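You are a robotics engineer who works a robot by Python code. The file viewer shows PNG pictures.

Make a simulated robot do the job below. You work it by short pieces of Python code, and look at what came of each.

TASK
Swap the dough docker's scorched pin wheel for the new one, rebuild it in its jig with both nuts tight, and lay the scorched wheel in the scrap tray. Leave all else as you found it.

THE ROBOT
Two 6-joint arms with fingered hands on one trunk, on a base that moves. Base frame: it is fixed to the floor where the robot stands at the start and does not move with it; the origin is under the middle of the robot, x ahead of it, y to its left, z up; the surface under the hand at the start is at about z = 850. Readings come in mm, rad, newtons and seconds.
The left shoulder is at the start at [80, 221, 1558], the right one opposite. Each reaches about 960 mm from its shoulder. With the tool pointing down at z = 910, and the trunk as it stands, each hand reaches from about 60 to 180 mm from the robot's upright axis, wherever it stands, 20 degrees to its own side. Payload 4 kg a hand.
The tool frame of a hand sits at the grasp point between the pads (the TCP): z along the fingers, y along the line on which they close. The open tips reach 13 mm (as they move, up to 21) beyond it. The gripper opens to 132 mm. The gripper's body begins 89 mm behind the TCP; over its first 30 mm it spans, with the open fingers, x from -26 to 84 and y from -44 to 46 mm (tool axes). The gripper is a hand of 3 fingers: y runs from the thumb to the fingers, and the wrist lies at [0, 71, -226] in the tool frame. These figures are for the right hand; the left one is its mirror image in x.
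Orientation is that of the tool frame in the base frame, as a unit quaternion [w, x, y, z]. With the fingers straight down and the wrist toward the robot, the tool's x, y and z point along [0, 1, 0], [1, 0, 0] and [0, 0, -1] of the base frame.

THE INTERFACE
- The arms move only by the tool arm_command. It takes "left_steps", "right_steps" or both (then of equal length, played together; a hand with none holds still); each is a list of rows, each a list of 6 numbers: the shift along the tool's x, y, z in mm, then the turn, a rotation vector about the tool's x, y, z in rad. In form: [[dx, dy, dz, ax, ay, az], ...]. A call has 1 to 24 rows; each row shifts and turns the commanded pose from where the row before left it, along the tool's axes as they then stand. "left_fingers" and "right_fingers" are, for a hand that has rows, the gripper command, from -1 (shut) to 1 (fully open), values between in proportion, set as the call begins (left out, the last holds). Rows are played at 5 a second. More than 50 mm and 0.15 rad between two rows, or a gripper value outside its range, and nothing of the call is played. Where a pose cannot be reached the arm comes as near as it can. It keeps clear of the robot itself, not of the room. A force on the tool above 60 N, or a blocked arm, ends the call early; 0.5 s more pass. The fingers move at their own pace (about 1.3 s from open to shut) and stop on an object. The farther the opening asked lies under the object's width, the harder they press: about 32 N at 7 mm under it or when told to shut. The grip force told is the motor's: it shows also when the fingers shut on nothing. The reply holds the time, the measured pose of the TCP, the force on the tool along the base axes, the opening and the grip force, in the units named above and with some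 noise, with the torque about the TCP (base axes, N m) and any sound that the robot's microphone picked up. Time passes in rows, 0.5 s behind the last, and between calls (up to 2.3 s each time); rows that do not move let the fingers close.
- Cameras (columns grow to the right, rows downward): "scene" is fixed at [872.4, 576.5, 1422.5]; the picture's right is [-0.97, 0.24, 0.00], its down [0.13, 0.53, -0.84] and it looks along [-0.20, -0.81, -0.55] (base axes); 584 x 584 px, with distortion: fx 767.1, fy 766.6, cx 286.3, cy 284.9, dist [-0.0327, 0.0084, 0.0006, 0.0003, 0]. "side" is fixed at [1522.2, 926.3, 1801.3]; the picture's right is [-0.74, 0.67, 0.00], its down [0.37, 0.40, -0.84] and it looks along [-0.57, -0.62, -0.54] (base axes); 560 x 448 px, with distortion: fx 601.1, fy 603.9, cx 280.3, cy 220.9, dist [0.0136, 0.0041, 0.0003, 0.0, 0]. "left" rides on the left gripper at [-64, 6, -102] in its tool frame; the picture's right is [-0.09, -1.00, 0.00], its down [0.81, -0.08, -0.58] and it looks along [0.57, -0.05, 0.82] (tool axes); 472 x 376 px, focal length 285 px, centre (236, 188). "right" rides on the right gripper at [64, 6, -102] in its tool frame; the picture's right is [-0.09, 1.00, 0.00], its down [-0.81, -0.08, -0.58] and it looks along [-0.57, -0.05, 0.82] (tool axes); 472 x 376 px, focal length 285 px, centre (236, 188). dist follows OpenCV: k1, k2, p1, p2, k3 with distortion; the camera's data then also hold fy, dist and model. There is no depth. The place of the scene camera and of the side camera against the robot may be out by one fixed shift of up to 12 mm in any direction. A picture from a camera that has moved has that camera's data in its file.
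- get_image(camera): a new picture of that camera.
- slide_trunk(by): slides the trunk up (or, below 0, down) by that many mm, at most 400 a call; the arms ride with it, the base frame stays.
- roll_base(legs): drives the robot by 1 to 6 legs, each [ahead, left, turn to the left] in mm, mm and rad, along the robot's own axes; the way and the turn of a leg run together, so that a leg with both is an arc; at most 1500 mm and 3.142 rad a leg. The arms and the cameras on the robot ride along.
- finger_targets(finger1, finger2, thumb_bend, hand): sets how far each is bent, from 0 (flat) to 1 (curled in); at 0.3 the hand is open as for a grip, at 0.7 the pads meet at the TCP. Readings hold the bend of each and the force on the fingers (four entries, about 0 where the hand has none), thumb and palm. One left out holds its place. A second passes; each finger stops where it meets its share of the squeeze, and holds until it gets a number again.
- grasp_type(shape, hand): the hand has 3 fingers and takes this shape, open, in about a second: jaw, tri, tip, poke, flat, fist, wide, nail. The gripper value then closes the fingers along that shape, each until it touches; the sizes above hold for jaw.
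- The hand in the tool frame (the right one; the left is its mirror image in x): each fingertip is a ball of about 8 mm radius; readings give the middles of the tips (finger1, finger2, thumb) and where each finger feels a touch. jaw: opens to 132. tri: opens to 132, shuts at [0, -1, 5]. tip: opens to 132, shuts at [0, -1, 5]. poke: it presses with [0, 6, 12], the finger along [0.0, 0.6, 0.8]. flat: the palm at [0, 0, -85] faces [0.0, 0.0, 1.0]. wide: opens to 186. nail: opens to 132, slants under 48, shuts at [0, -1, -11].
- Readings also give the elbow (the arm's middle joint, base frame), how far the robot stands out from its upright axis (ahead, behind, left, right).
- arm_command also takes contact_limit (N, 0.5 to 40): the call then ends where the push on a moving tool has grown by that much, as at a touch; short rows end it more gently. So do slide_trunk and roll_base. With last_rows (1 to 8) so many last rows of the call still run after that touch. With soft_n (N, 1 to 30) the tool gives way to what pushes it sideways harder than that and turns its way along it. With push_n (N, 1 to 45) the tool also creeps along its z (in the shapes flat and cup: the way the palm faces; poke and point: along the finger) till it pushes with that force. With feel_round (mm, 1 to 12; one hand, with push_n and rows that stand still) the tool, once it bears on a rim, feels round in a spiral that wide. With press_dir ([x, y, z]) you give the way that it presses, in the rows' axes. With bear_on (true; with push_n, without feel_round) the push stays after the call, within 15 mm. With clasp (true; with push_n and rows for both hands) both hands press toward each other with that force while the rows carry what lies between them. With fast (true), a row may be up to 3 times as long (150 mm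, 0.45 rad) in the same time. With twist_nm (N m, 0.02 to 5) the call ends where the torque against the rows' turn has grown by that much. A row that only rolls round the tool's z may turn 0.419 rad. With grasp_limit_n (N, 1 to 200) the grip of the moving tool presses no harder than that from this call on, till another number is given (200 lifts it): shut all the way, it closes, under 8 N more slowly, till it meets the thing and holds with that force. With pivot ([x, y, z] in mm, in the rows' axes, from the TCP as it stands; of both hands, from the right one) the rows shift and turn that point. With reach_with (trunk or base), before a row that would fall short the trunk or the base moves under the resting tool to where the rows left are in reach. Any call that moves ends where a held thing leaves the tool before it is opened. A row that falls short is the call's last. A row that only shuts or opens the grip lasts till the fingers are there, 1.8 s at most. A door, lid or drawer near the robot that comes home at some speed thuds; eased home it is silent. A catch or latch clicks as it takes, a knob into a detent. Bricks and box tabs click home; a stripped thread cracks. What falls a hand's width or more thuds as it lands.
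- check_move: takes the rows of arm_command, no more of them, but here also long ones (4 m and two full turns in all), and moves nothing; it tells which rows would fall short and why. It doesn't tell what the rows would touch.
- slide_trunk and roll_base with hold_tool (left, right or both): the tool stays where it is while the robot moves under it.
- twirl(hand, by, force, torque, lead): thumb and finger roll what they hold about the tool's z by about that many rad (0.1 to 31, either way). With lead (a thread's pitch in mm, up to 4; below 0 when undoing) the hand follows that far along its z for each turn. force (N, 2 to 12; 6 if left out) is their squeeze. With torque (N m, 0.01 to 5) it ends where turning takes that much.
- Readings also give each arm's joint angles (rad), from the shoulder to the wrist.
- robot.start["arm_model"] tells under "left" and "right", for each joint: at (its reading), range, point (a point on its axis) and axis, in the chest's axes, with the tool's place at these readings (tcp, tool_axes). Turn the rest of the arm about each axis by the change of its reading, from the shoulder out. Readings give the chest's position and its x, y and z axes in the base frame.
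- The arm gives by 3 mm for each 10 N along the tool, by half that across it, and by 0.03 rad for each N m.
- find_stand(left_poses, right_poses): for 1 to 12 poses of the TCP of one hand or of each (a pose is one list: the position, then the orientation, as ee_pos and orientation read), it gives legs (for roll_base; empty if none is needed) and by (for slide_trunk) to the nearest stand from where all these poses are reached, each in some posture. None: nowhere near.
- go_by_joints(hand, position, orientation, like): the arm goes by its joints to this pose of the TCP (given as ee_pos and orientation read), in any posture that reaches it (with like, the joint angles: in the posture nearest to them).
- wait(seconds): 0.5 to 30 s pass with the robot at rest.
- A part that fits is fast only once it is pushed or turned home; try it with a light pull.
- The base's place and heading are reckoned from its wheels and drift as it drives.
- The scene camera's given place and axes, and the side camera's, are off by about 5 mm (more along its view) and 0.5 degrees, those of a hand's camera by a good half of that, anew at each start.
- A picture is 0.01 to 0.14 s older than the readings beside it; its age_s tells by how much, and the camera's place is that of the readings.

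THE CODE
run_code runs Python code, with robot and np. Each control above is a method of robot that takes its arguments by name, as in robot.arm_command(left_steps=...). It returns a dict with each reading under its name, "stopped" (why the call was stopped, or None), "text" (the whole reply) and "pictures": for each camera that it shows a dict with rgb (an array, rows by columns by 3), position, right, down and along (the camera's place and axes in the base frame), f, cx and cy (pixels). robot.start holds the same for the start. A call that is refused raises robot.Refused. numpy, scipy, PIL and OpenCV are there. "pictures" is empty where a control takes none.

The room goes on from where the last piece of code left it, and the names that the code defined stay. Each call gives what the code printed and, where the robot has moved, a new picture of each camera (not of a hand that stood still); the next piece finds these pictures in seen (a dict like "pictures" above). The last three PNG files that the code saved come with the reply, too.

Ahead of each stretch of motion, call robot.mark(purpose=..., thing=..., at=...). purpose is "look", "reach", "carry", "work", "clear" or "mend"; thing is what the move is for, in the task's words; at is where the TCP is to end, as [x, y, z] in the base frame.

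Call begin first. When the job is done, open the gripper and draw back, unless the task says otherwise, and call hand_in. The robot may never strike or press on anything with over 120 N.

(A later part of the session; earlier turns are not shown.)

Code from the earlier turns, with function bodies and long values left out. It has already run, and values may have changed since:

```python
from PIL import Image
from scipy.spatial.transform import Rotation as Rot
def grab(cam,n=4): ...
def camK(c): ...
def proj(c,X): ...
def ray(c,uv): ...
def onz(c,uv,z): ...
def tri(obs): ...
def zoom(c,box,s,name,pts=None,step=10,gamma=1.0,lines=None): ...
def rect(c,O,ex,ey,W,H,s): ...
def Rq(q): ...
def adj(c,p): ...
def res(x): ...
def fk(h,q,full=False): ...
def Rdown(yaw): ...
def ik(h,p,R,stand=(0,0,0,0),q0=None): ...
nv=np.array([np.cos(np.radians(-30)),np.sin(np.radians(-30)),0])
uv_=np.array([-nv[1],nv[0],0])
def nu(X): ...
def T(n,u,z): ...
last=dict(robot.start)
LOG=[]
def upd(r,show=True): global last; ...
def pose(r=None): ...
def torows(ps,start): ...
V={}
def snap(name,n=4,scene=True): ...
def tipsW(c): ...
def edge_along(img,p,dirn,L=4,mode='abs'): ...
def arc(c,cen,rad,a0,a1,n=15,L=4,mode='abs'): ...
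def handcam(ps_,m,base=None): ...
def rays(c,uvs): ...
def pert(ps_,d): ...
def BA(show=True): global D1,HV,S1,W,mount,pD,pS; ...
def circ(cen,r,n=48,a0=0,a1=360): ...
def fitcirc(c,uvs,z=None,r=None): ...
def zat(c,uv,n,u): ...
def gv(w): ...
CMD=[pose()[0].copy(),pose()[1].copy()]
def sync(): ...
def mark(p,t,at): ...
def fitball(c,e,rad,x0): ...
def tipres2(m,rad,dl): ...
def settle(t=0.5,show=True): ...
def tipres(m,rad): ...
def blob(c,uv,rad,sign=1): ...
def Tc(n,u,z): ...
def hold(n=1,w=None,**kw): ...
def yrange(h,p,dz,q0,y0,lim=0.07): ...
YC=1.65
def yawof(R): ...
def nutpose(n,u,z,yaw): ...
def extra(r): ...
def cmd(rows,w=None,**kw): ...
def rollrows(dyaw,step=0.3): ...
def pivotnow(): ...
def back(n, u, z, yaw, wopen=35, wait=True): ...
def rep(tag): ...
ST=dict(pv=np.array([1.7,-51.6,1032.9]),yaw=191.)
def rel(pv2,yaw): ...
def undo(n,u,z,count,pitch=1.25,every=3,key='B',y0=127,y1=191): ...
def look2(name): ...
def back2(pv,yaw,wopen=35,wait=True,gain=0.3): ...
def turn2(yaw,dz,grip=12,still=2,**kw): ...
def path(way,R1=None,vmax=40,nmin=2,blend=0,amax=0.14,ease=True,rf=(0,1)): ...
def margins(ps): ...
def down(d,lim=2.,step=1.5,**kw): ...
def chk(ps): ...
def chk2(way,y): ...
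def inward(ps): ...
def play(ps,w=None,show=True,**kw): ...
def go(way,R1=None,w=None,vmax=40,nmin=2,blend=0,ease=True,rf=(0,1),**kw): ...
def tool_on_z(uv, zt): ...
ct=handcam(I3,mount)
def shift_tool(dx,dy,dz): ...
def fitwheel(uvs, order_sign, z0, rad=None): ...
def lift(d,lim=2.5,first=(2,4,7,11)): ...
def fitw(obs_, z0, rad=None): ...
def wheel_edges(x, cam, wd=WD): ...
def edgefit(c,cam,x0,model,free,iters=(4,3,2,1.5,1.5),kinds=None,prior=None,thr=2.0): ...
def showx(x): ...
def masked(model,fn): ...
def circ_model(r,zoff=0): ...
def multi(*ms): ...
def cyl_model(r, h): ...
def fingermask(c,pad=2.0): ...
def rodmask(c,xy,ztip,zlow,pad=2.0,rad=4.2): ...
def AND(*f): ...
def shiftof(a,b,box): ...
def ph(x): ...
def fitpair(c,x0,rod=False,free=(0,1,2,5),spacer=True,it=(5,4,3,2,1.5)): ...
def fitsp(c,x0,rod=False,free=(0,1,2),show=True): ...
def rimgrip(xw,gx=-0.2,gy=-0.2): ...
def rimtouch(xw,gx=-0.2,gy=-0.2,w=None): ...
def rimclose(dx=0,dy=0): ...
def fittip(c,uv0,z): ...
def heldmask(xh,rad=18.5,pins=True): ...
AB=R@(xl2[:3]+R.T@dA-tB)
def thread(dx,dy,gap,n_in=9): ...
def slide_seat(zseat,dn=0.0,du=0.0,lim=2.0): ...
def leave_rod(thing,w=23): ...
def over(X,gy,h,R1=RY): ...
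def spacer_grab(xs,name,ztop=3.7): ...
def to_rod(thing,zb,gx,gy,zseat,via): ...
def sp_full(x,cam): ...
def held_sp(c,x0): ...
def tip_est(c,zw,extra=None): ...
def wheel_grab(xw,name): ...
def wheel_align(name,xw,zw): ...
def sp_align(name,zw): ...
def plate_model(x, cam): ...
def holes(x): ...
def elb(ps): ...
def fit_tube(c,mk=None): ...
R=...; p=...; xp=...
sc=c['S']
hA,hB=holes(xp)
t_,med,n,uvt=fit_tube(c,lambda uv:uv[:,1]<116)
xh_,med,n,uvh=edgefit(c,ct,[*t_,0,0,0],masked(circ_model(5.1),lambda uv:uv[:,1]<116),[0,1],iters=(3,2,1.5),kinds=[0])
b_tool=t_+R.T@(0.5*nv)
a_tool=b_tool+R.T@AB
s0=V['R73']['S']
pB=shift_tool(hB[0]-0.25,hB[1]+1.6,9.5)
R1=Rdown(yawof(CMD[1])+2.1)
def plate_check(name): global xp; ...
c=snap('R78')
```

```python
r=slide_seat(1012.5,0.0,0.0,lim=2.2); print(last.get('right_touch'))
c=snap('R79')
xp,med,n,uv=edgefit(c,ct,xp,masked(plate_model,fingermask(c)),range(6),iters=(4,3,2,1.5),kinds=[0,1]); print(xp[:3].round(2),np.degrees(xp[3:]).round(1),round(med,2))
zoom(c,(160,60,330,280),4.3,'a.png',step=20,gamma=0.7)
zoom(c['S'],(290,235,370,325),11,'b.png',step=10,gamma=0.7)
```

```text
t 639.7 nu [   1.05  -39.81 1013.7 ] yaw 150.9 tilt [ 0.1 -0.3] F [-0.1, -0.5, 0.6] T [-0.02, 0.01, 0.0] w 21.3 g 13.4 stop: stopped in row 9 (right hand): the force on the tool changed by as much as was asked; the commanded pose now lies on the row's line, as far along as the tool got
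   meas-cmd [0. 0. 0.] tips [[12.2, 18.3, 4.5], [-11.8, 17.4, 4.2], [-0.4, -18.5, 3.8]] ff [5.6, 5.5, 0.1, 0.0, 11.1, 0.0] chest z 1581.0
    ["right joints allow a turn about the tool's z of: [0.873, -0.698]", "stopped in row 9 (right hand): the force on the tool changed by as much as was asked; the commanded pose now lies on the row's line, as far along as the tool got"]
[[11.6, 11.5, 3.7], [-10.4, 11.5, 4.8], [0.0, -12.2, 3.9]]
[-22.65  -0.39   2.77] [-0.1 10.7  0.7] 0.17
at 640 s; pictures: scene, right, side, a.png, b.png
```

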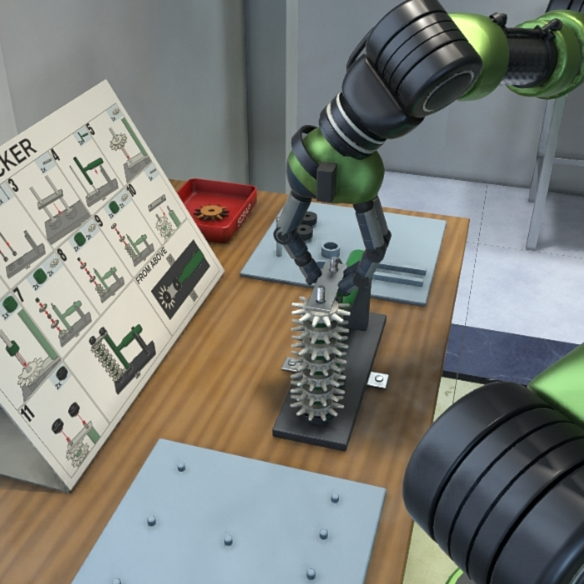

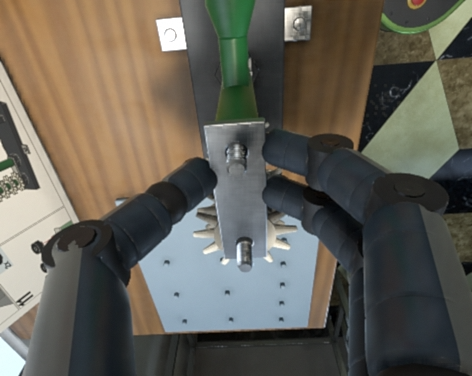

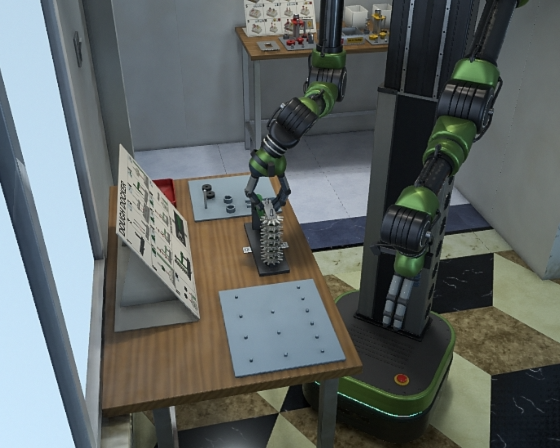

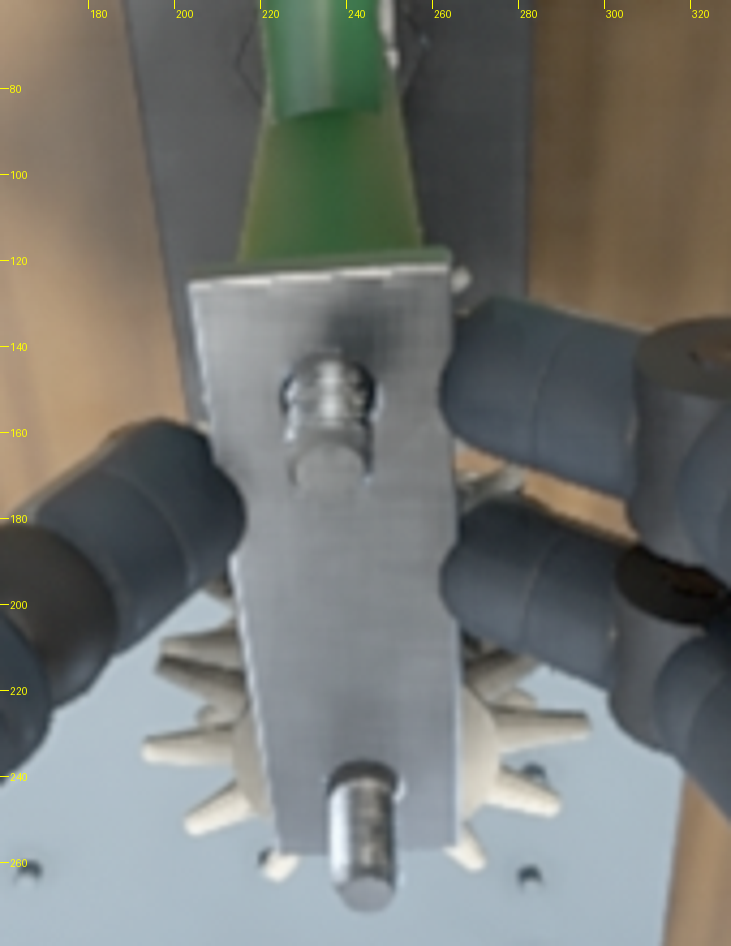

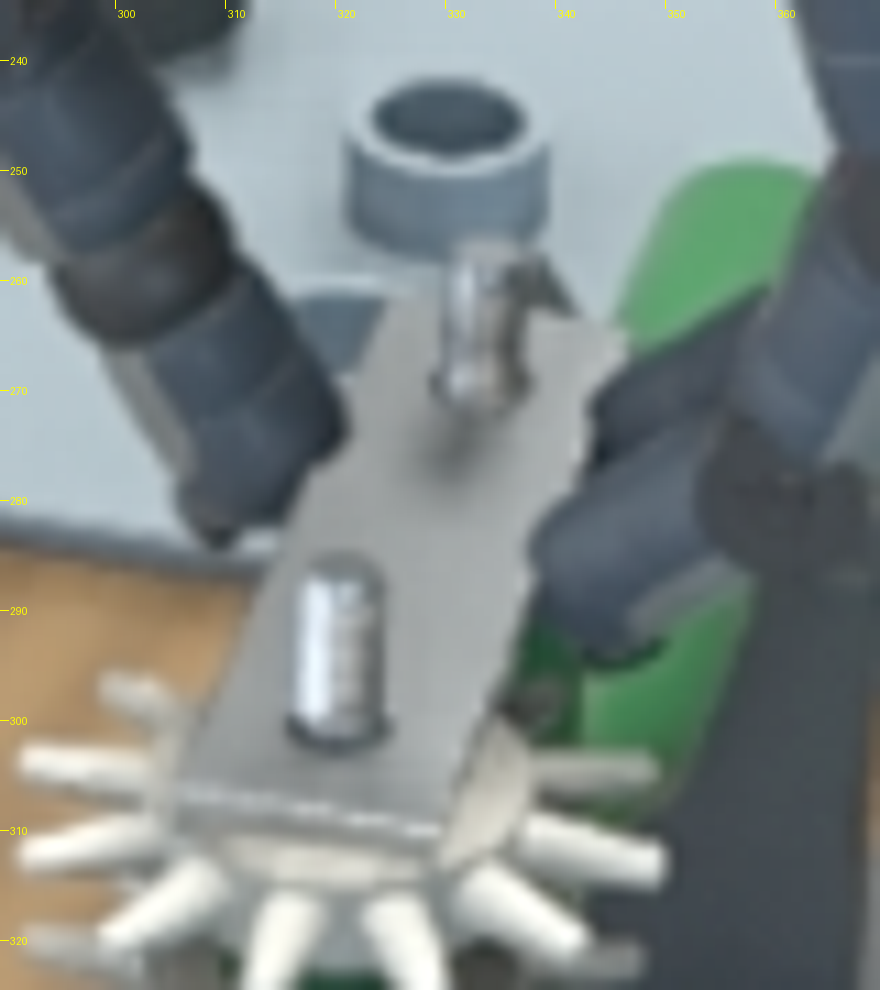

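```python
print(ST,YC)
for l in LOG:
    if l['time_s']<140 or 200<l['time_s']<256: print(l['time_s'],nu(np.array(l['right_ee_pos'])),round(yawof(Rq(l['right_orientation'])),0),l['right_width'],l['right_finger_force'],l['right_ft_force'],l['right_torque'],(l['stopped'] or '')[:70])
```

```text
{'pv': array([   1.1 ,    1.9 , 1034.96]), 'yaw': 193} 1.65
6.0 [-109.91 -288.62 1177.5 ] 132.0 131.9 0.0 [0.6, 0.3, 0.4] [0.01, -0.03, -0.02] 
8.6 [  -3.16  -53.32 1176.3 ] 150.0 131.9 0.0 [-0.1, -0.6, 0.0] [-0.01, -0.01, 0.0] 
10.1 [  -3.05  -52.91 1102.1 ] 150.0 131.9 0.1 [0.7, 0.6, 1.1] [0.01, 0.0, 0.01] 
11.0 [  -3.23  -52.21 1102.5 ] 150.0 131.9 0.0 [0.0, 0.2, 0.1] [0.02, 0.01, 0.01] 
12.8 [   2.38  -51.51 1057.6 ] 150.0 41.9 0.1 [-0.5, 1.4, 0.1] [-0.06, 0.03, 0.01] 
13.3 [   2.3   -51.79 1057.5 ] 150.0 45.6 0.2 [0.3, 0.3, 0.7] [0.03, 0.01, -0.02] 
14.5 [   0.73  -54.66 1027.6 ] 150.0 45.6 0.1 [-0.8, 1.0, -0.7] [0.0, 0.0, -0.03] 
16.4 [   0.69  -54.8  1027.2 ] 150.0 22.7 13.6 [-0.3, 0.9, 0.1] [0.02, 0.05, -0.03] 
17.4 [   1.43  -51.48 1027.5 ] 153.0 23.2 22.6 [-0.6, -0.8, 0.3] [-0.01, 0.05, -0.03] 
18.3 [   1.46  -51.93 1027.2 ] 156.0 23.2 29.9 [-1.7, -0.3, 0.4] [0.03, 0.08, -0.07] 
19.0 [   1.1  -51.9 1027.2] 159.0 23.0 29.9 [-0.3, -1.7, 0.5] [0.04, 0.08, -0.21] 
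19.9 [   2.33  -51.43 1026.9 ] 166.0 22.7 29.8 [-0.5, 0.5, 0.1] [0.01, 0.04, -0.21] 
21.7 [   1.99  -51.04 1026.  ] 180.0 22.5 29.8 [-2.0, -1.2, -2.1] [0.02, 0.07, -0.26] 
92.6 [   3.44  -52.17 1029.2 ] 171.0 30.2 0.2 [0.8, 0.0, -0.5] [0.02, 0.0, 0.0] 
93.9 [   2.57  -52.44 1029.7 ] 127.0 33.6 0.1 [-0.8, -0.5, -1.0] [0.02, -0.02, -0.02] 
96.1 [   1.22  -50.91 1028.8 ] 191.0 21.7 12.1 [0.4, 1.1, -3.3] [0.01, 0.0, -0.03] 
98.8 [   3.19  -52.32 1031.6 ] 127.0 34.2 0.0 [-0.1, -0.7, 0.1] [0.0, -0.02, 0.02] 
101.0 [   3.45  -49.97 1031.7 ] 191.0 23.3 11.5 [0.5, 0.6, -4.0] [-0.01, 0.01, -0.03] 
103.9 [   2.92  -53.05 1029.  ] 127.0 34.3 0.1 [0.8, -0.5, 0.2] [0.03, 0.0, -0.01] 
106.6 [   2.11  -52.25 1029.3 ] 191.0 23.1 11.6 [-0.2, 0.6, -3.4] [0.0, 0.04, -0.01] 
109.3 [   2.92  -53.86 1029.1 ] 127.0 34.7 0.1 [-0.4, -0.8, 0.4] [0.01, 0.01, 0.0] 
111.5 [   2.86  -51.35 1029.9 ] 191.0 21.8 11.4 [-0.5, -0.1, 0.1] [0.02, 0.05, -0.03] 
112.4 [   2.83  -52.29 1029.  ] 191.0 22.1 12.2 [-0.7, 0.7, -2.3] [0.03, 0.01, -0.05] 
115.0 [   2.98  -53.36 1028.9 ] 127.0 34.3 0.0 [0.2, -0.3, -0.6] [-0.03, -0.01, -0.03] 
117.5 [   2.09  -52.02 1029.1 ] 191.0 21.2 11.9 [-0.6, 0.3, 0.7] [0.01, 0.01, 0.02] 
120.0 [   3.41  -52.3  1030.5 ] 127.0 35.2 0.1 [0.4, -0.8, 0.2] [-0.02, -0.01, 0.03] 
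122.1 [   1.57  -51.52 1029.2 ] 191.0 22.1 12.2 [-0.1, -0.2, 0.5] [-0.04, 0.04, -0.02] 
125.1 [   1.85  -53.2  1029.4 ] 127.0 36.6 0.0 [0.0, 1.3, 0.5] [-0.01, 0.0, -0.02] 
128.3 [   2.98  -52.55 1029.4 ] 191.0 22.9 11.7 [0.0, 0.3, -3.2] [-0.02, 0.0, 0.01] 
130.9 [   3.12  -54.2  1029.5 ] 127.0 34.7 0.1 [0.8, -0.1, -0.7] [-0.02, -0.04, 0.01] 
133.0 [   2.89  -53.41 1029.7 ] 191.0 22.2 11.7 [-0.9, -0.7, -0.2] [0.01, -0.01, -0.01] 
135.5 [   4.32  -54.09 1030.1 ] 127.0 35.0 0.1 [-0.3, 0.0, -0.7] [0.0, -0.02, -0.01] 
137.6 [   2.85  -52.74 1029.4 ] 191.0 22.7 11.7 [0.7, 0.1, -0.3] [0.0, 0.0, -0.04] 
201.5 [   7.37 -274.37 1019.2 ] 133.0 23.0 11.7 [0.5, -0.8, -1.1] [-0.04, 0.01, 0.01] 
204.5 [ 121.07 -367.5   885.5 ] 130.0 23.0 12.2 [-0.5, -0.4, 0.1] [0.0, -0.02, -0.02] 
207.4 [ 120.99 -366.97  873.6 ] 130.0 23.3 11.6 [-0.3, 0.0, -0.6] [-0.01, -0.01, 0.0] stopped in row 12 (right hand): the force on the tool changed by as mu
208.6 [ 120.73 -367.12  873.7 ] 130.0 42.7 0.1 [1.3, 0.8, 0.9] [0.0, 0.0, -0.03] 
209.8 [ 121.08 -367.72  909.  ] 130.0 43.2 0.1 [-0.5, 0.3, 0.4] [0.01, -0.01, 0.01] 
213.3 [   0.52    0.3  1052.3 ] 112.0 43.2 0.1 [-0.5, -0.3, -0.5] [-0.01, -0.01, 0.0] 
213.8 [   0.66    0.26 1052.  ] 112.0 43.2 0.1 [-0.6, 1.1, -0.3] [0.01, 0.02, 0.02] 
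214.8 [   1.16    1.59 1026.2 ] 112.0 35.0 0.0 [-1.0, 0.3, -0.4] [-0.04, 0.01, 0.01] 
217.6 [   1.97    1.6  1025.8 ] 142.0 20.9 30.1 [-0.1, -0.2, -0.2] [0.06, 0.05, -0.1] 
218.8 [   2.2     2.19 1025.3 ] 167.0 21.4 21.0 [-1.4, -0.6, -0.1] [0.02, 0.05, 0.0] 
220.1 [   2.18    2.42 1025.4 ] 192.0 21.8 20.6 [-0.5, -0.4, 0.1] [0.01, 0.01, 0.02] 
222.8 [   3.32    0.65 1029.4 ] 110.0 35.1 0.0 [0.3, 0.5, -0.5] [-0.01, 0.0, 0.01] 
225.1 [   2.4     3.24 1028.1 ] 193.0 22.6 12.5 [0.2, 0.7, 1.0] [-0.02, 0.0, -0.01] 
228.0 [   1.02    0.24 1029.6 ] 110.0 34.9 0.0 [-0.7, -0.3, 0.6] [0.01, 0.01, -0.04] 
230.3 [   1.66    2.92 1028.8 ] 193.0 22.3 12.2 [-0.9, -1.1, -0.6] [-0.04, 0.0, 0.0] 
233.0 [   2.1     1.56 1030.1 ] 110.0 35.6 0.1 [-0.4, 0.7, -0.7] [0.0, -0.01, 0.04] 
235.3 [   1.17    2.98 1029.9 ] 193.0 24.0 12.8 [0.2, 0.7, -0.2] [0.03, 0.02, -0.04] 
238.3 [   2.2     2.19 1030.7 ] 110.0 35.2 0.1 [0.2, 0.2, 0.2] [0.01, 0.01, 0.02] 
240.6 [   0.87    4.08 1029.2 ] 193.0 23.3 12.3 [0.2, -0.1, -0.4] [0.02, 0.01, -0.03] 
243.2 [   1.7     0.06 1029.5 ] 110.0 35.8 0.1 [-0.9, 0.9, -1.0] [0.0, 0.0, -0.02] 
245.9 [   1.79    3.69 1030.2 ] 193.0 22.3 11.2 [-0.7, 0.4, -0.4] [-0.02, -0.01, -0.01] 
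248.6 [   2.7     0.52 1029.7 ] 110.0 33.4 0.1 [0.4, -0.1, -0.6] [0.01, -0.02, 0.02] 
251.1 [   1.74    3.78 1029.  ] 193.0 21.4 12.0 [0.4, 0.1, 0.1] [-0.01, 0.05, -0.01] 
253.9 [   1.31    1.33 1029.9 ] 110.0 34.3 0.1 [0.6, 0.4, -0.4] [0.01, -0.01, 0.01]
at 640 s; pictures: none, as the robot has not moved
```

```python
for l in LOG:
    if 137<l['time_s']<202: print(l['time_s'],nu(np.array(l['right_ee_pos'])),round(yawof(Rq(l['right_orientation'])),0),l['right_width'],l['right_finger_force'],l['right_ft_force'],l['right_torque'],(l['stopped'] or '')[:70])
print([(k,'S' in V[k],nu(V[k]['pose'][0]) if 'pose' in V[k] else None) for k in V if k[0] in 'HGK'])
mark('clear','top plate',CMD[0]*[1,1,0]+[0,0,1050])
hold(1,w=34,show=False)
R1=Rdown(130); nB=T(118.7,-367.8,874.5); tgt=nB+[0,0,26]-YC*R1[:,1]
mark('reach','handle-side nut',tgt-[0,0,27])
r=go([CMD[0]*[1,1,0]+[0,0,1052],T(20,-60,1060),T(70,-130,1052),T(135,-290,985),tgt+[0,0,25],tgt],R1,w=37,vmax=42,blend=16,rf=(0.1,.6))
c=snap('R80'); p,R=c['pose']
zoom(c,(120,0,360,260),3.6,'a.png',step=20,gamma=0.6)
im=Image.new('RGB',(1200,800))
im.paste(zoom(c['S'],(285,245,360,345),8,'t.png',step=10,gamma=0.8),(0,0))
im.paste(zoom(V['K9']['S'],(285,245,360,345),8,'t.png',step=10,gamma=0.8),(600,0)); im.save('b.png')
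```

```text
137.6 [   2.85  -52.74 1029.4 ] 191.0 22.7 11.7 [0.7, 0.1, -0.3] [0.0, 0.0, -0.04] 
140.1 [   2.94  -54.89 1030.1 ] 127.0 35.9 0.1 [-0.4, -0.7, 0.1] [-0.02, 0.01, 0.03] 
142.7 [   2.64  -51.36 1030.3 ] 191.0 25.2 11.6 [0.5, 0.1, -4.7] [-0.02, 0.01, -0.03] 
145.4 [   2.54  -55.   1029.1 ] 127.0 34.8 0.0 [0.8, 0.0, 0.1] [-0.02, -0.01, -0.01] 
147.5 [   2.97  -50.94 1029.3 ] 191.0 22.0 12.1 [-0.4, 0.8, -0.6] [0.01, 0.04, -0.05] 
150.2 [   2.87  -51.57 1031.9 ] 127.0 34.6 0.1 [0.3, 0.9, -0.2] [-0.03, -0.02, 0.02] 
152.7 [   3.9   -50.75 1030.3 ] 191.0 22.7 12.3 [-0.6, -0.7, -0.4] [0.0, 0.05, -0.04] 
155.4 [   2.36  -53.49 1031.2 ] 127.0 35.0 0.1 [0.0, 0.8, 1.2] [0.02, 0.03, 0.02] 
157.6 [   3.41  -50.91 1031.9 ] 191.0 21.2 12.2 [0.1, 0.6, -4.4] [0.02, 0.0, -0.05] 
160.6 [   4.18  -52.44 1030.2 ] 150.0 42.8 0.1 [0.0, 0.5, -0.7] [0.02, -0.01, -0.02] 
162.9 [   4.46  -51.93 1029.7 ] 150.0 42.8 0.0 [-0.2, 0.4, 0.7] [-0.03, 0.04, 0.0] 
164.8 [   1.6   -54.97 1032.4 ] 105.0 35.0 0.1 [-0.5, -0.4, -0.1] [0.03, 0.01, 0.02] 
167.5 [   2.67  -52.62 1032.2 ] 193.0 20.4 12.4 [0.4, -0.8, 0.4] [0.01, 0.02, -0.01] 
170.2 [   1.53  -54.66 1034.  ] 105.0 33.7 0.1 [0.3, 0.5, 1.1] [0.02, 0.0, 0.02] 
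172.9 [   2.48  -51.69 1032.4 ] 193.0 21.7 11.4 [-1.4, 0.2, 0.0] [0.01, 0.0, -0.02] 
175.8 [   2.04  -54.94 1032.7 ] 105.0 35.1 0.1 [-0.5, 0.2, -0.6] [-0.03, -0.02, 0.01] 
178.2 [   1.56  -52.91 1032.8 ] 193.0 22.1 12.4 [0.1, 0.2, -4.3] [0.02, 0.01, -0.05] 
181.5 [   2.35  -54.07 1032.5 ] 105.0 34.8 0.0 [0.2, -0.2, 1.4] [-0.01, -0.01, 0.01] 
183.8 [   3.48  -51.22 1032.2 ] 193.0 22.3 11.7 [-0.2, 0.9, 0.3] [-0.02, 0.01, -0.03] 
186.7 [   2.67  -54.23 1032.3 ] 105.0 34.6 0.1 [0.5, -0.7, -0.3] [-0.01, -0.01, 0.0] 
189.2 [   2.06  -52.16 1032.7 ] 193.0 21.6 12.1 [-0.8, 0.0, 0.2] [-0.02, 0.01, 0.0] 
191.9 [   1.88  -53.65 1032.  ] 105.0 36.1 0.0 [-0.5, -0.6, -0.3] [0.01, 0.01, -0.05] 
194.3 [   2.59  -51.28 1035.1 ] 193.0 23.2 11.5 [-0.1, 0.3, 0.5] [-0.01, 0.02, 0.0] 
196.3 [   2.07  -52.38 1060.  ] 193.0 22.9 12.2 [0.3, 0.5, 0.5] [0.02, 0.02, 0.01] 
198.8 [   8.5  -274.53 1037.9 ] 133.0 23.0 11.7 [0.5, -0.2, -0.9] [-0.01, 0.01, 0.03] 
201.5 [   7.37 -274.37 1019.2 ] 133.0 23.0 11.7 [0.5, -0.8, -1.1] [-0.04, 0.01, 0.01] 
[('H1', True, array([  -3.16,  -53.32, 1176.3 ])), ('H2', True, array([  -3.23,  -52.21, 1102.5 ])), ('H3', True, array([   2.38,  -51.51, 1057.6 ])), ('H3b', True, array([   2.3 ,  -51.79, 1057.5 ])), ('G1', True, array([   0.69,  -54.8 , 1027.2 ])), ('G2', True, array([   2.33,  -51.43, 1026.9 ])), ('G3', True, array([   3.44,  -52.17, 1029.2 ])), ('G4', True, array([   3.45,  -49.97, 1031.7 ])), ('G5', True, array([   2.86,  -51.35, 1029.9 ])), ('G6', True, array([   2.83,  -52.29, 1029.  ])), ('G7', True, array([   3.41,  -50.91, 1031.9 ])), ('G8', True, array([   2.59,  -51.28, 1035.1 ])), ('G9', True, array([   2.07,  -52.38, 1060.  ])), ('K1', True, array([   8.5 , -274.53, 1037.9 ])), ('K2', True, array([   7.37, -274.37, 1019.2 ])), ('K3', True, array([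 121.07, -367.5 ,  885.5 ])), ('K4', True, array([ 120.99, -366.97,  873.6 ])), ('K5', True, array([ 121.08, -367.72,  909.  ])), ('K6', True, array([   0.66,    0.26, 1052.  ])), ('G10', True, array([   2.18,    2.42, 1025.4 ])), ('G11', True, array([   3.23,    3.6 , 1034.6 ])), ('G12', True, array([   1.77,    1.94, 1054.7 ])), ('K7', True, array([ 124.9 , -413.33,  874.2 ])), ('K8', True, array([ 126.05, -412.32,  907.5 ])), ('K9', True, array([   1.36,  -37.55, 1048.1 ])), ('K10', True, array([   1.66,  -41.07, 1015.3 ])), ('K11', True, array([   2.  ,  -41.46, 1045.7 ])), ('K12', True, array([  66.77, -292.85,  893.2 ])), ('K13', True, array([  66.24, -292.93,  879.9 ])), ('K14', True, array([  66.34, -293.91,  904.4 ]))]
    ["right joints allow a turn about the tool's z of: [0.873, -0.698]"]
t 644.5 nu [ 120.53 -368.97  897.6 ] yaw 130.1 tilt [-0.3  0.2] F [0.0, 0.1, 0.4] T [-0.04, -0.01, -0.01] w 37.7 g 0.0 stop: None
   meas-cmd [ 0.28 -0.6  -2.9 ] tips [[12.1, 26.4, 4.8], [-11.6, 27.1, 4.7], [0.4, -27.8, 3.7]] ff [0.0, 0.0, 0.1, 0.0, 0.0, 0.0] chest z 1582.0
    ["right joints allow a turn about the tool's z of: [2.094, -0.175]"]
at 644 s; pictures: scene, right, side, a.png, t.png, b.png
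```

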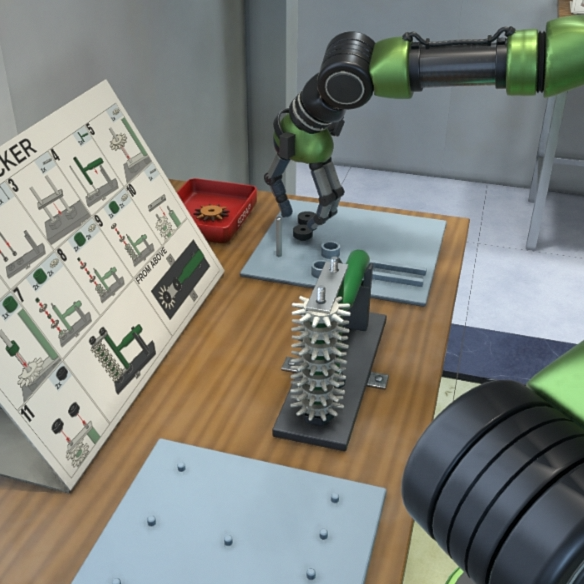

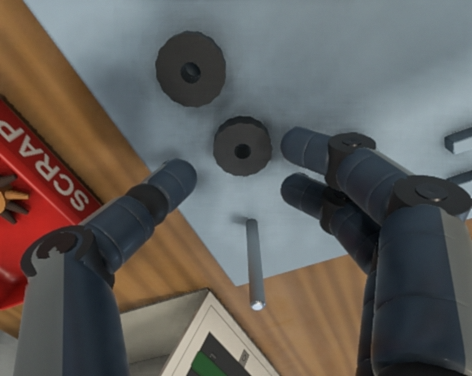

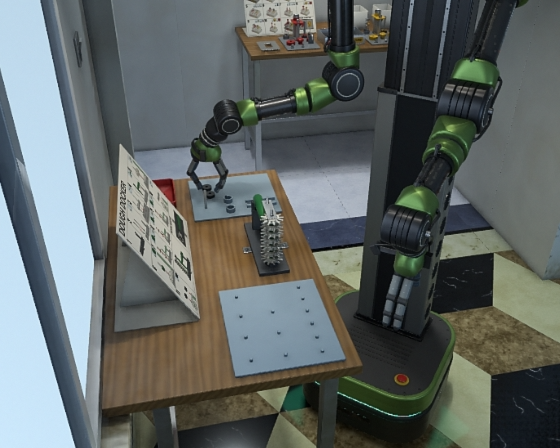

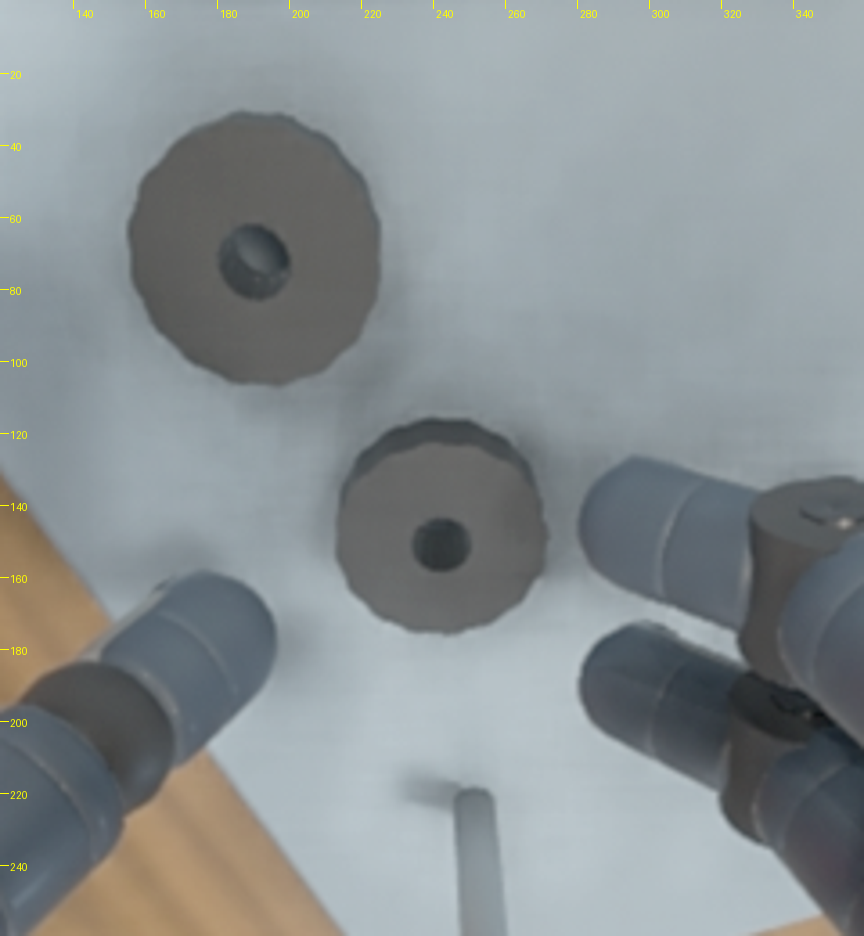

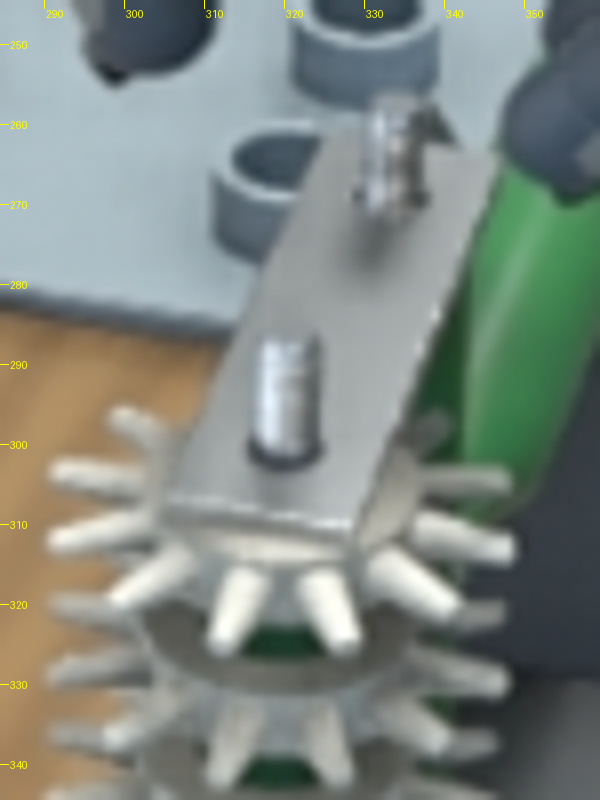

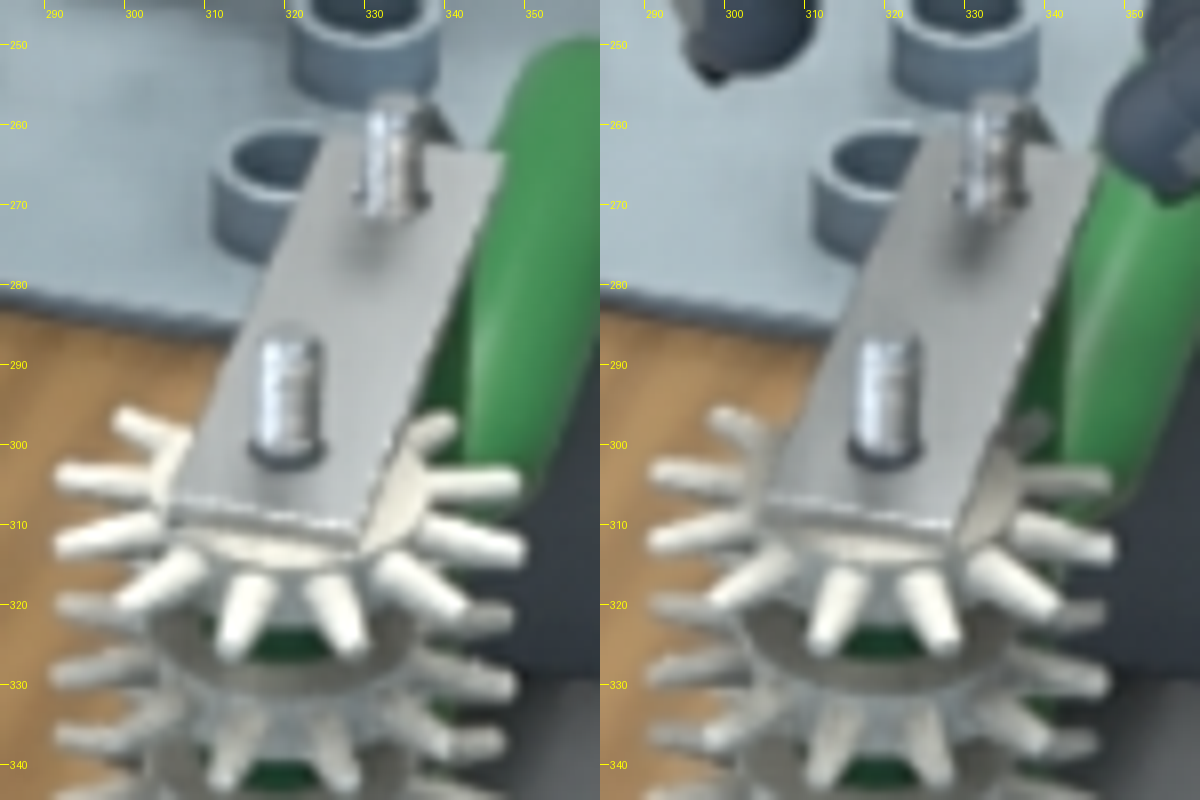

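```python
def nut_model(x,cam):
    Rw=Rot.from_rotvec([x[3],x[4],0]).as_matrix(); a=np.radians(np.arange(0,360,6)); b=np.radians(np.arange(0,360,15)); d=np.radians(np.arange(-54,55,6))
    P_=np.r_[np.c_[14.8*np.cos(a),14.8*np.sin(a),0*a],np.c_[4.1*np.cos(b),4.1*np.sin(b),0*b],np.c_[14.8*np.cos(d),14.8*np.sin(d),0*d+10]]
    al=np.r_[a,b,d]; Tn=np.c_[-np.sin(al),np.cos(al),0*al]
    return x[:3]+P_@Rw.T,Tn@Rw.T,np.r_[[0]*len(a),[1]*len(b),[2]*len(d)]
def fitnut(c,x0,free=(0,1,2),kinds=(0,1),it=(5,4,3,2,1.5),tag='nut'):
    x,med,n,uv=edgefit(c,ct,np.r_[x0,0,0,0][:6],masked(nut_model,fingermask(c)),list(free),iters=it,kinds=list(kinds),thr=1.0)
    p,R=c['pose']; print(tag,x[:3].round(2),np.degrees(x[3:5]).round(1),round(med,2),n,nu(p+R@x[:3])); return x,uv
for nm in('K3','K4','K7','G9','G12','G8','G11'): xx,uvk=fitnut(V[nm],[0,1.65,-1],tag=nm)
xn,uv=fitnut(c,[0,2,24])
xA,uvA=fitnut(c,tool_on_z((190,72),24),tag='other'); NA=p+R@xA[:3]
zoom(c,(140,20,300,190),5,'a.png',step=20,gamma=0.6,pts=np.r_[uv,uvA])
zoom(V['G11'],(180,120,300,230),8,'b.png',step=20,gamma=0.5,pts=uvk)
```

```text
K3 [ 2.28  1.93 -1.06] [0. 0.] 0.13 54 [ 118.49 -368.99  886.58]
K4 [ 2.44  1.99 -1.32] [0. 0.] 0.15 55 [ 118.3  -368.59  874.94]
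K7 [ 1.37  1.85 -1.95] [0. 0.] 0.16 54 [ 122.71 -413.98  876.17]
G9 [1.42 2.69 0.08] [0. 0.] 0.16 55 [   1.06  -55.25 1059.93]
G12 [-0.33  2.14  0.67] [0. 0.] 0.14 55 [  -0.02    0.72 1054.04]
G8 [ 1.59  2.65 -0.16] [0. 0.] 0.14 55 [   1.72  -54.25 1035.28]
G11 [ 0.32  2.46 -0.17] [0. 0.] 0.15 55 [   1.66    1.68 1034.78]
nut [ 0.8   2.25 24.1 ] [0. 0.] 0.17 83 [ 118.04 -368.86  873.51]
other [ 40.24 -16.72  23.23] [0. 0.] 0.25 78 [ 122.48 -412.4   874.19]
at 644 s; pictures: a.png, b.png
```

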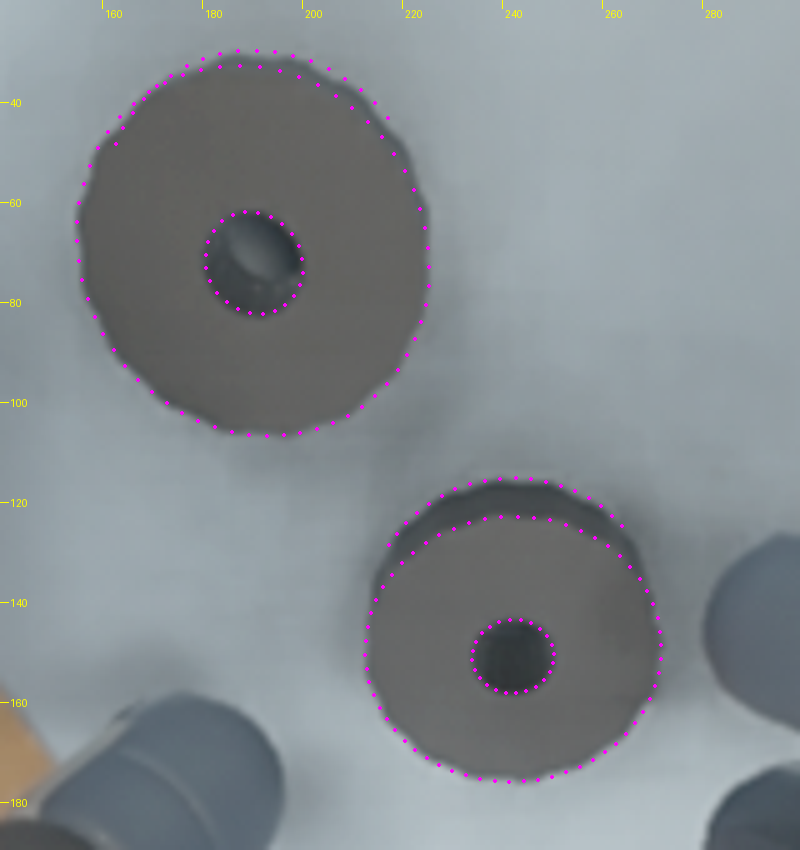

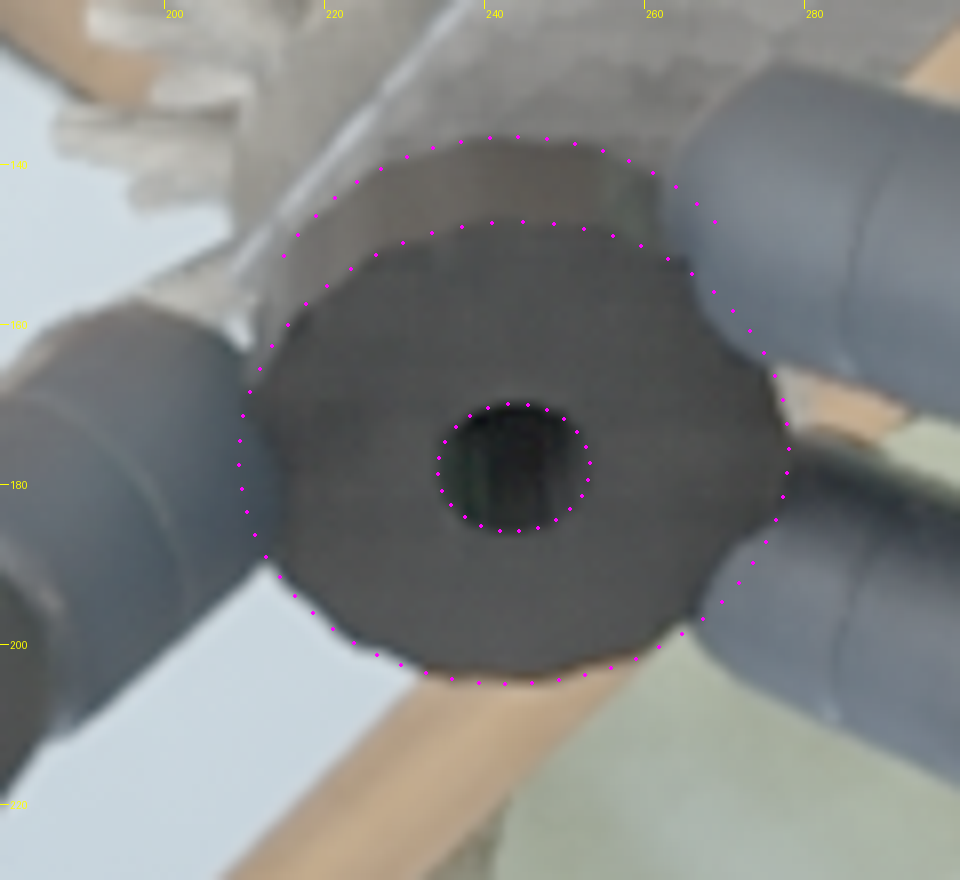

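```python
def nut_grab(xn,name):
    r=go(shift_tool(xn[0]-0.1,xn[1]-1.9,xn[2]+0.3),nmin=4,w=35,contact_limit=2.0)
    c=snap(name,scene=False); x,uv=fitnut(c,[0,1.9,-0.3])
    if r['stopped'] or abs(x[0])>2.2 or abs(x[1]-1.9)>2.2 or abs(x[2]+0.3)>2.5: raise RuntimeError('off')
    r=play([(shift_tool(0.6*x[0],0.5*(x[1]-1.9),0.5*(x[2]+0.5)),CMD[1])]*3,w=0,grasp_limit_n=12); print(last.get('right_touch'))
    c=snap(name+'g',scene=False); x,uv=fitnut(c,x[:3]); zoom(c,(180,120,300,230),7,'c.png',step=20,gamma=0.6,pts=uv)
    return x
xh=nut_grab(xn,'R81')
R1=Rdown(192); BT=T(0.9,-52.0,1026); tgt=BT+[0,0,52]-R1@np.array([xh[0],xh[1],0])
ps=path([CMD[0]+[0,0,45],T(135,-290,995),T(72,-130,1070),tgt+10*nv-12*uv_+[0,0,5],tgt],R1,vmax=34,blend=18,rf=(0.5,1.0)); t=chk(ps+[(tgt-[0,0,48],R1)]); print(len(ps),t,inward(ps),margins(ps).round(2))
```

```text
t 646.0 nu [ 119.86 -370.4   873.7 ] yaw 130.1 tilt [-0.3  0.2] F [0.1, 0.8, -0.1] T [-0.02, 0.0, 0.02] w 35.8 g 0.0 stop: None
   meas-cmd [ 0.17 -1.49 -2.4 ] tips [[11.6, 26.0, 6.1], [-12.2, 25.9, 6.7], [0.0, -26.5, 3.6]] ff [0.1, 0.0, 0.0, 0.0, 0.0, 0.1] chest z 1582.0
    ["right joints allow a turn about the tool's z of: [2.618, -0.175]"]
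nut [0.41 1.62 0.36] [0. 0.] 0.14 84 [ 118.19 -370.23  873.35]
t 647.4 nu [ 119.28 -369.8   874.  ] yaw 130.1 tilt [-0.3  0.2] F [0.0, 0.6, -0.8] T [-0.02, 0.0, -0.02] w 25.1 g 11.8 stop: None
   meas-cmd [-0.45 -0.62 -1.67] tips [[11.6, 17.6, 5.0], [-12.1, 19.8, 5.0], [0.4, -18.6, 2.8]] ff [4.6, 5.7, 0.0, 0.1, 9.6, 0.0] chest z 1582.0
    ["right joints allow a turn about the tool's z of: [2.618, -0.175]"]
[[7.5, 14.5, 4.0], [-7.6, 15.5, 5.7], [-2.4, -13.1, 2.8]]
nut [-0.31  2.09 -1.52] [0. 0.] 0.16 55 [ 117.43 -368.81  875.53]
18 every row is in reach [28. 31. 32. 30. 25. 18. 13. 11.  7.  6.  4.  2.  1.  0. -0. -1. -1. -1.] [0.41 0.39 0.39 0.43 0.47 0.52 0.56 0.63 0.61 0.57 0.54 0.51 0.44 0.38
 0.32 0.24 0.16 0.05]
at 647 s; pictures: scene, right, side, c.png
```

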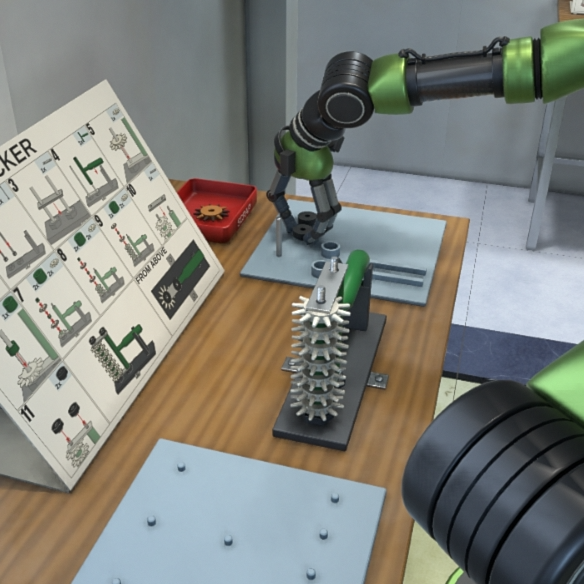

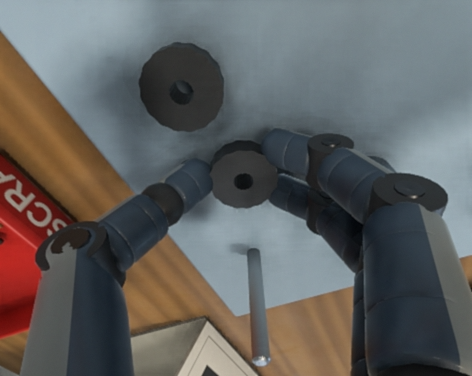

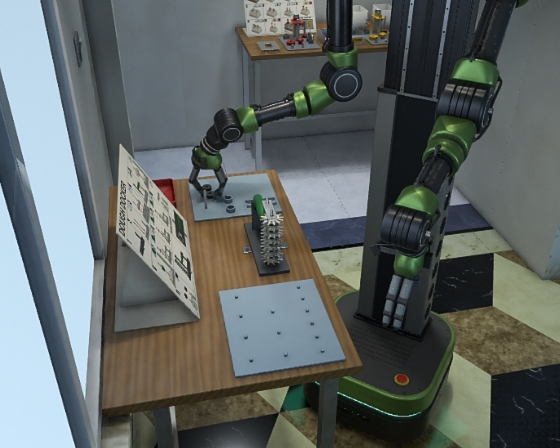

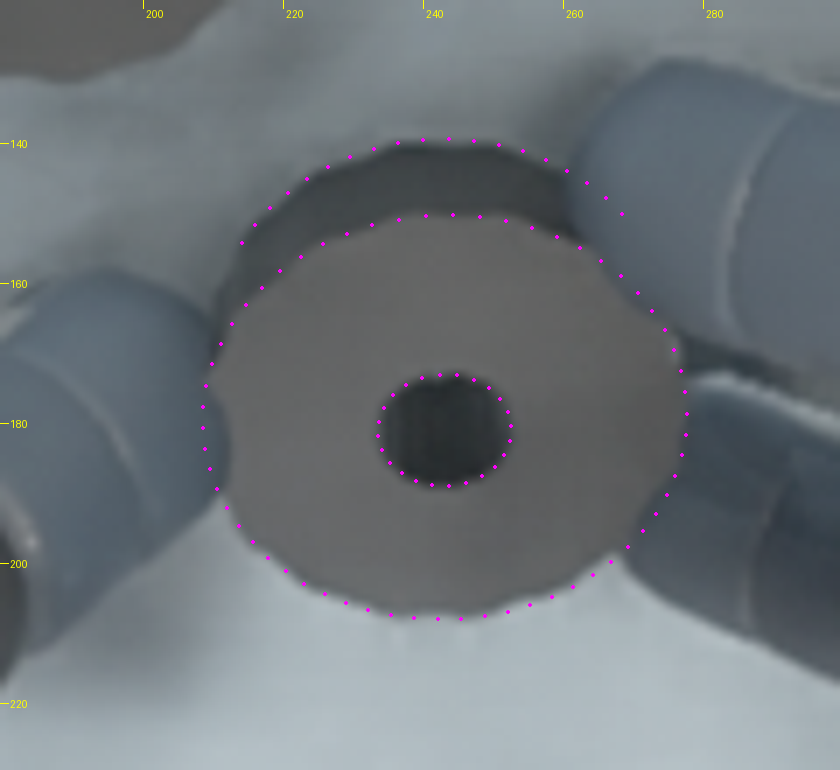

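```python
import inspect
R1=Rdown(187)
tgt=BT+np.array([0,0,52.])-R1@np.array([xh[0],xh[1],0])
print([ (nu(p).round(0),round(yawof(R))) for p,R in ps])
ps2=path([CMD[0]+[0,0,45],T(135,-290,990),T(70,-120,1060),tgt+[0,0,3],tgt],R1,vmax=30,blend=25,rf=(0.25,0.97))
print(len(ps2),[ (nu(p).round(0),round(yawof(R))) for p,R in ps2])
print(margins(ps2).round(2)); print(chk(ps2))
```

```text
[(array([ 120., -369.,  888.]), 130), (array([ 120., -369.,  905.]), 130), (array([ 121., -364.,  923.]), 130), (array([ 124., -348.,  940.]), 130), (array([ 127., -329.,  958.]), 130), (array([ 132., -308.,  978.]), 130), (array([ 132., -285.,  997.]), 130), (array([ 122., -258., 1010.]), 130), (array([ 112., -230., 1023.]), 130), (array([ 101., -203., 1036.]), 137), (array([  90., -176., 1049.]), 144), (array([  80., -149., 1061.]), 151), (array([  67., -126., 1070.]), 158), (array([  50., -106., 1075.]), 164), (array([  35.,  -88., 1078.]), 171), (array([  21.,  -72., 1081.]), 178), (array([  10.,  -60., 1080.]), 185), (array([   3.,  -51., 1078.]), 192)]
20 [(array([ 120., -369.,  887.]), 130), (array([ 120., -369.,  901.]), 130), (array([ 121., -365.,  917.]), 130), (array([ 122., -355.,  933.]), 130), (array([ 126., -338.,  948.]), 130), (array([ 129., -319.,  964.]), 134), (array([ 132., -299.,  981.]), 138), (array([ 130., -277.,  995.]), 142), (array([ 120., -252., 1006.]), 146), (array([ 111., -227., 1016.]), 150), (array([ 101., -201., 1027.]), 154), (array([  92., -176., 1037.]), 158), (array([  82., -152., 1047.]), 162), (array([  73., -129., 1056.]), 166), (array([  60., -110., 1063.]), 170), (array([  44.,  -94., 1068.]), 174), (array([  30.,  -79., 1072.]), 178), (array([  18.,  -67., 1076.]), 181), (array([   9.,  -58., 1077.]), 185), (array([   3.,  -51., 1078.]), 187)]
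[0.41 0.39 0.39 0.41 0.46 0.41 0.37 0.34 0.33 0.33 0.32 0.31 0.3  0.29
 0.27 0.25 0.23 0.2  0.16 0.15]
every row is in reach
at 647 s; pictures: scene, side
```

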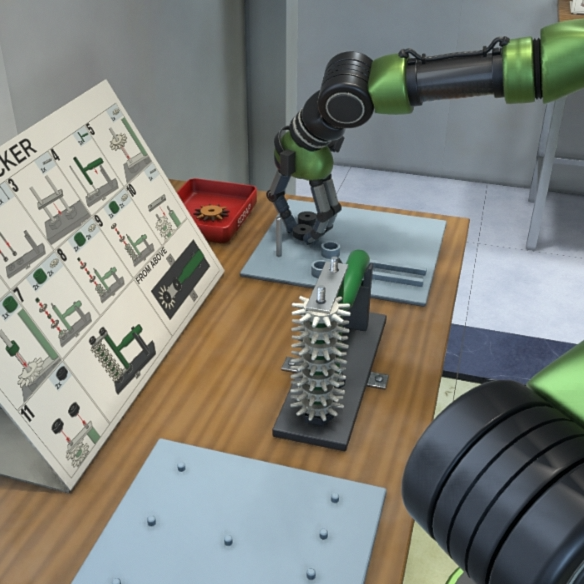

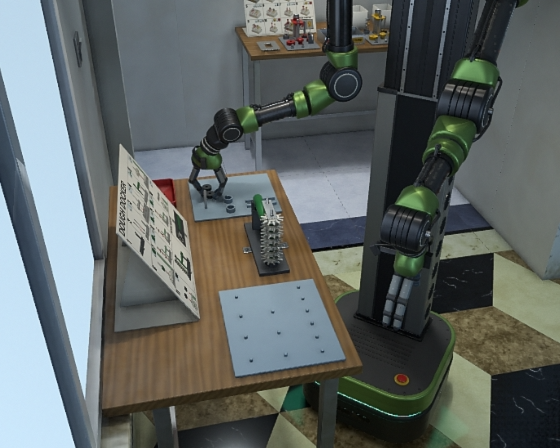

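```python
ps3=[(p+(tgt-ps[-1][0])*max(0,(i-8)/9),Rdown(130+(yawof(R)%360-130)*57/62)) for i,(p,R) in enumerate(ps)]
print(margins(ps3).round(2)); t=chk(ps3); print(t)
assert t.startswith('every row')
mark('carry','handle-side nut',BT+[0,0,8])
r=play(ps3)
c=snap('N1'); zoom(c,(140,60,340,260),4,'a.png',step=20,gamma=0.7)
x,uv=fitnut(c,xh[:3])
p,R=c['pose']; g=proj(ct,np.array([R.T@(BT-p)]))[0]; print(g, R.T@(BT-p))
zoom(c['S'],(280,180,380,300),7,'b.png')
```

```text
[0.41 0.39 0.39 0.43 0.47 0.52 0.56 0.63 0.61 0.57 0.54 0.52 0.48 0.43
 0.38 0.32 0.24 0.15]
every row is in reach
t 651.7 nu [   2.85  -51.93 1077.1 ] yaw -173.0 tilt [-0.2 -0.1] F [-0.1, 0.4, -0.1] T [-0.05, -0.01, -0.03] w 24.7 g 11.4 stop: None
   meas-cmd [ 0.1  -0.94 -0.9 ] tips [[11.7, 18.5, 3.1], [-12.1, 19.8, 5.0], [0.4, -18.6, 2.8]] ff [4.4, 5.6, 0.0, 0.0, 9.1, 0.0] chest z 1583.3
    ["right joints allow a turn about the tool's z of: [1.222, 0.0]"]
nut [-1.31  1.75 -0.29] [0. 0.] 0.17 56 [   0.67  -51.94 1077.4 ]
[240.07 132.17] [-1.03  1.38 51.11]
at 652 s; pictures: scene, right, side, a.png, b.png
```

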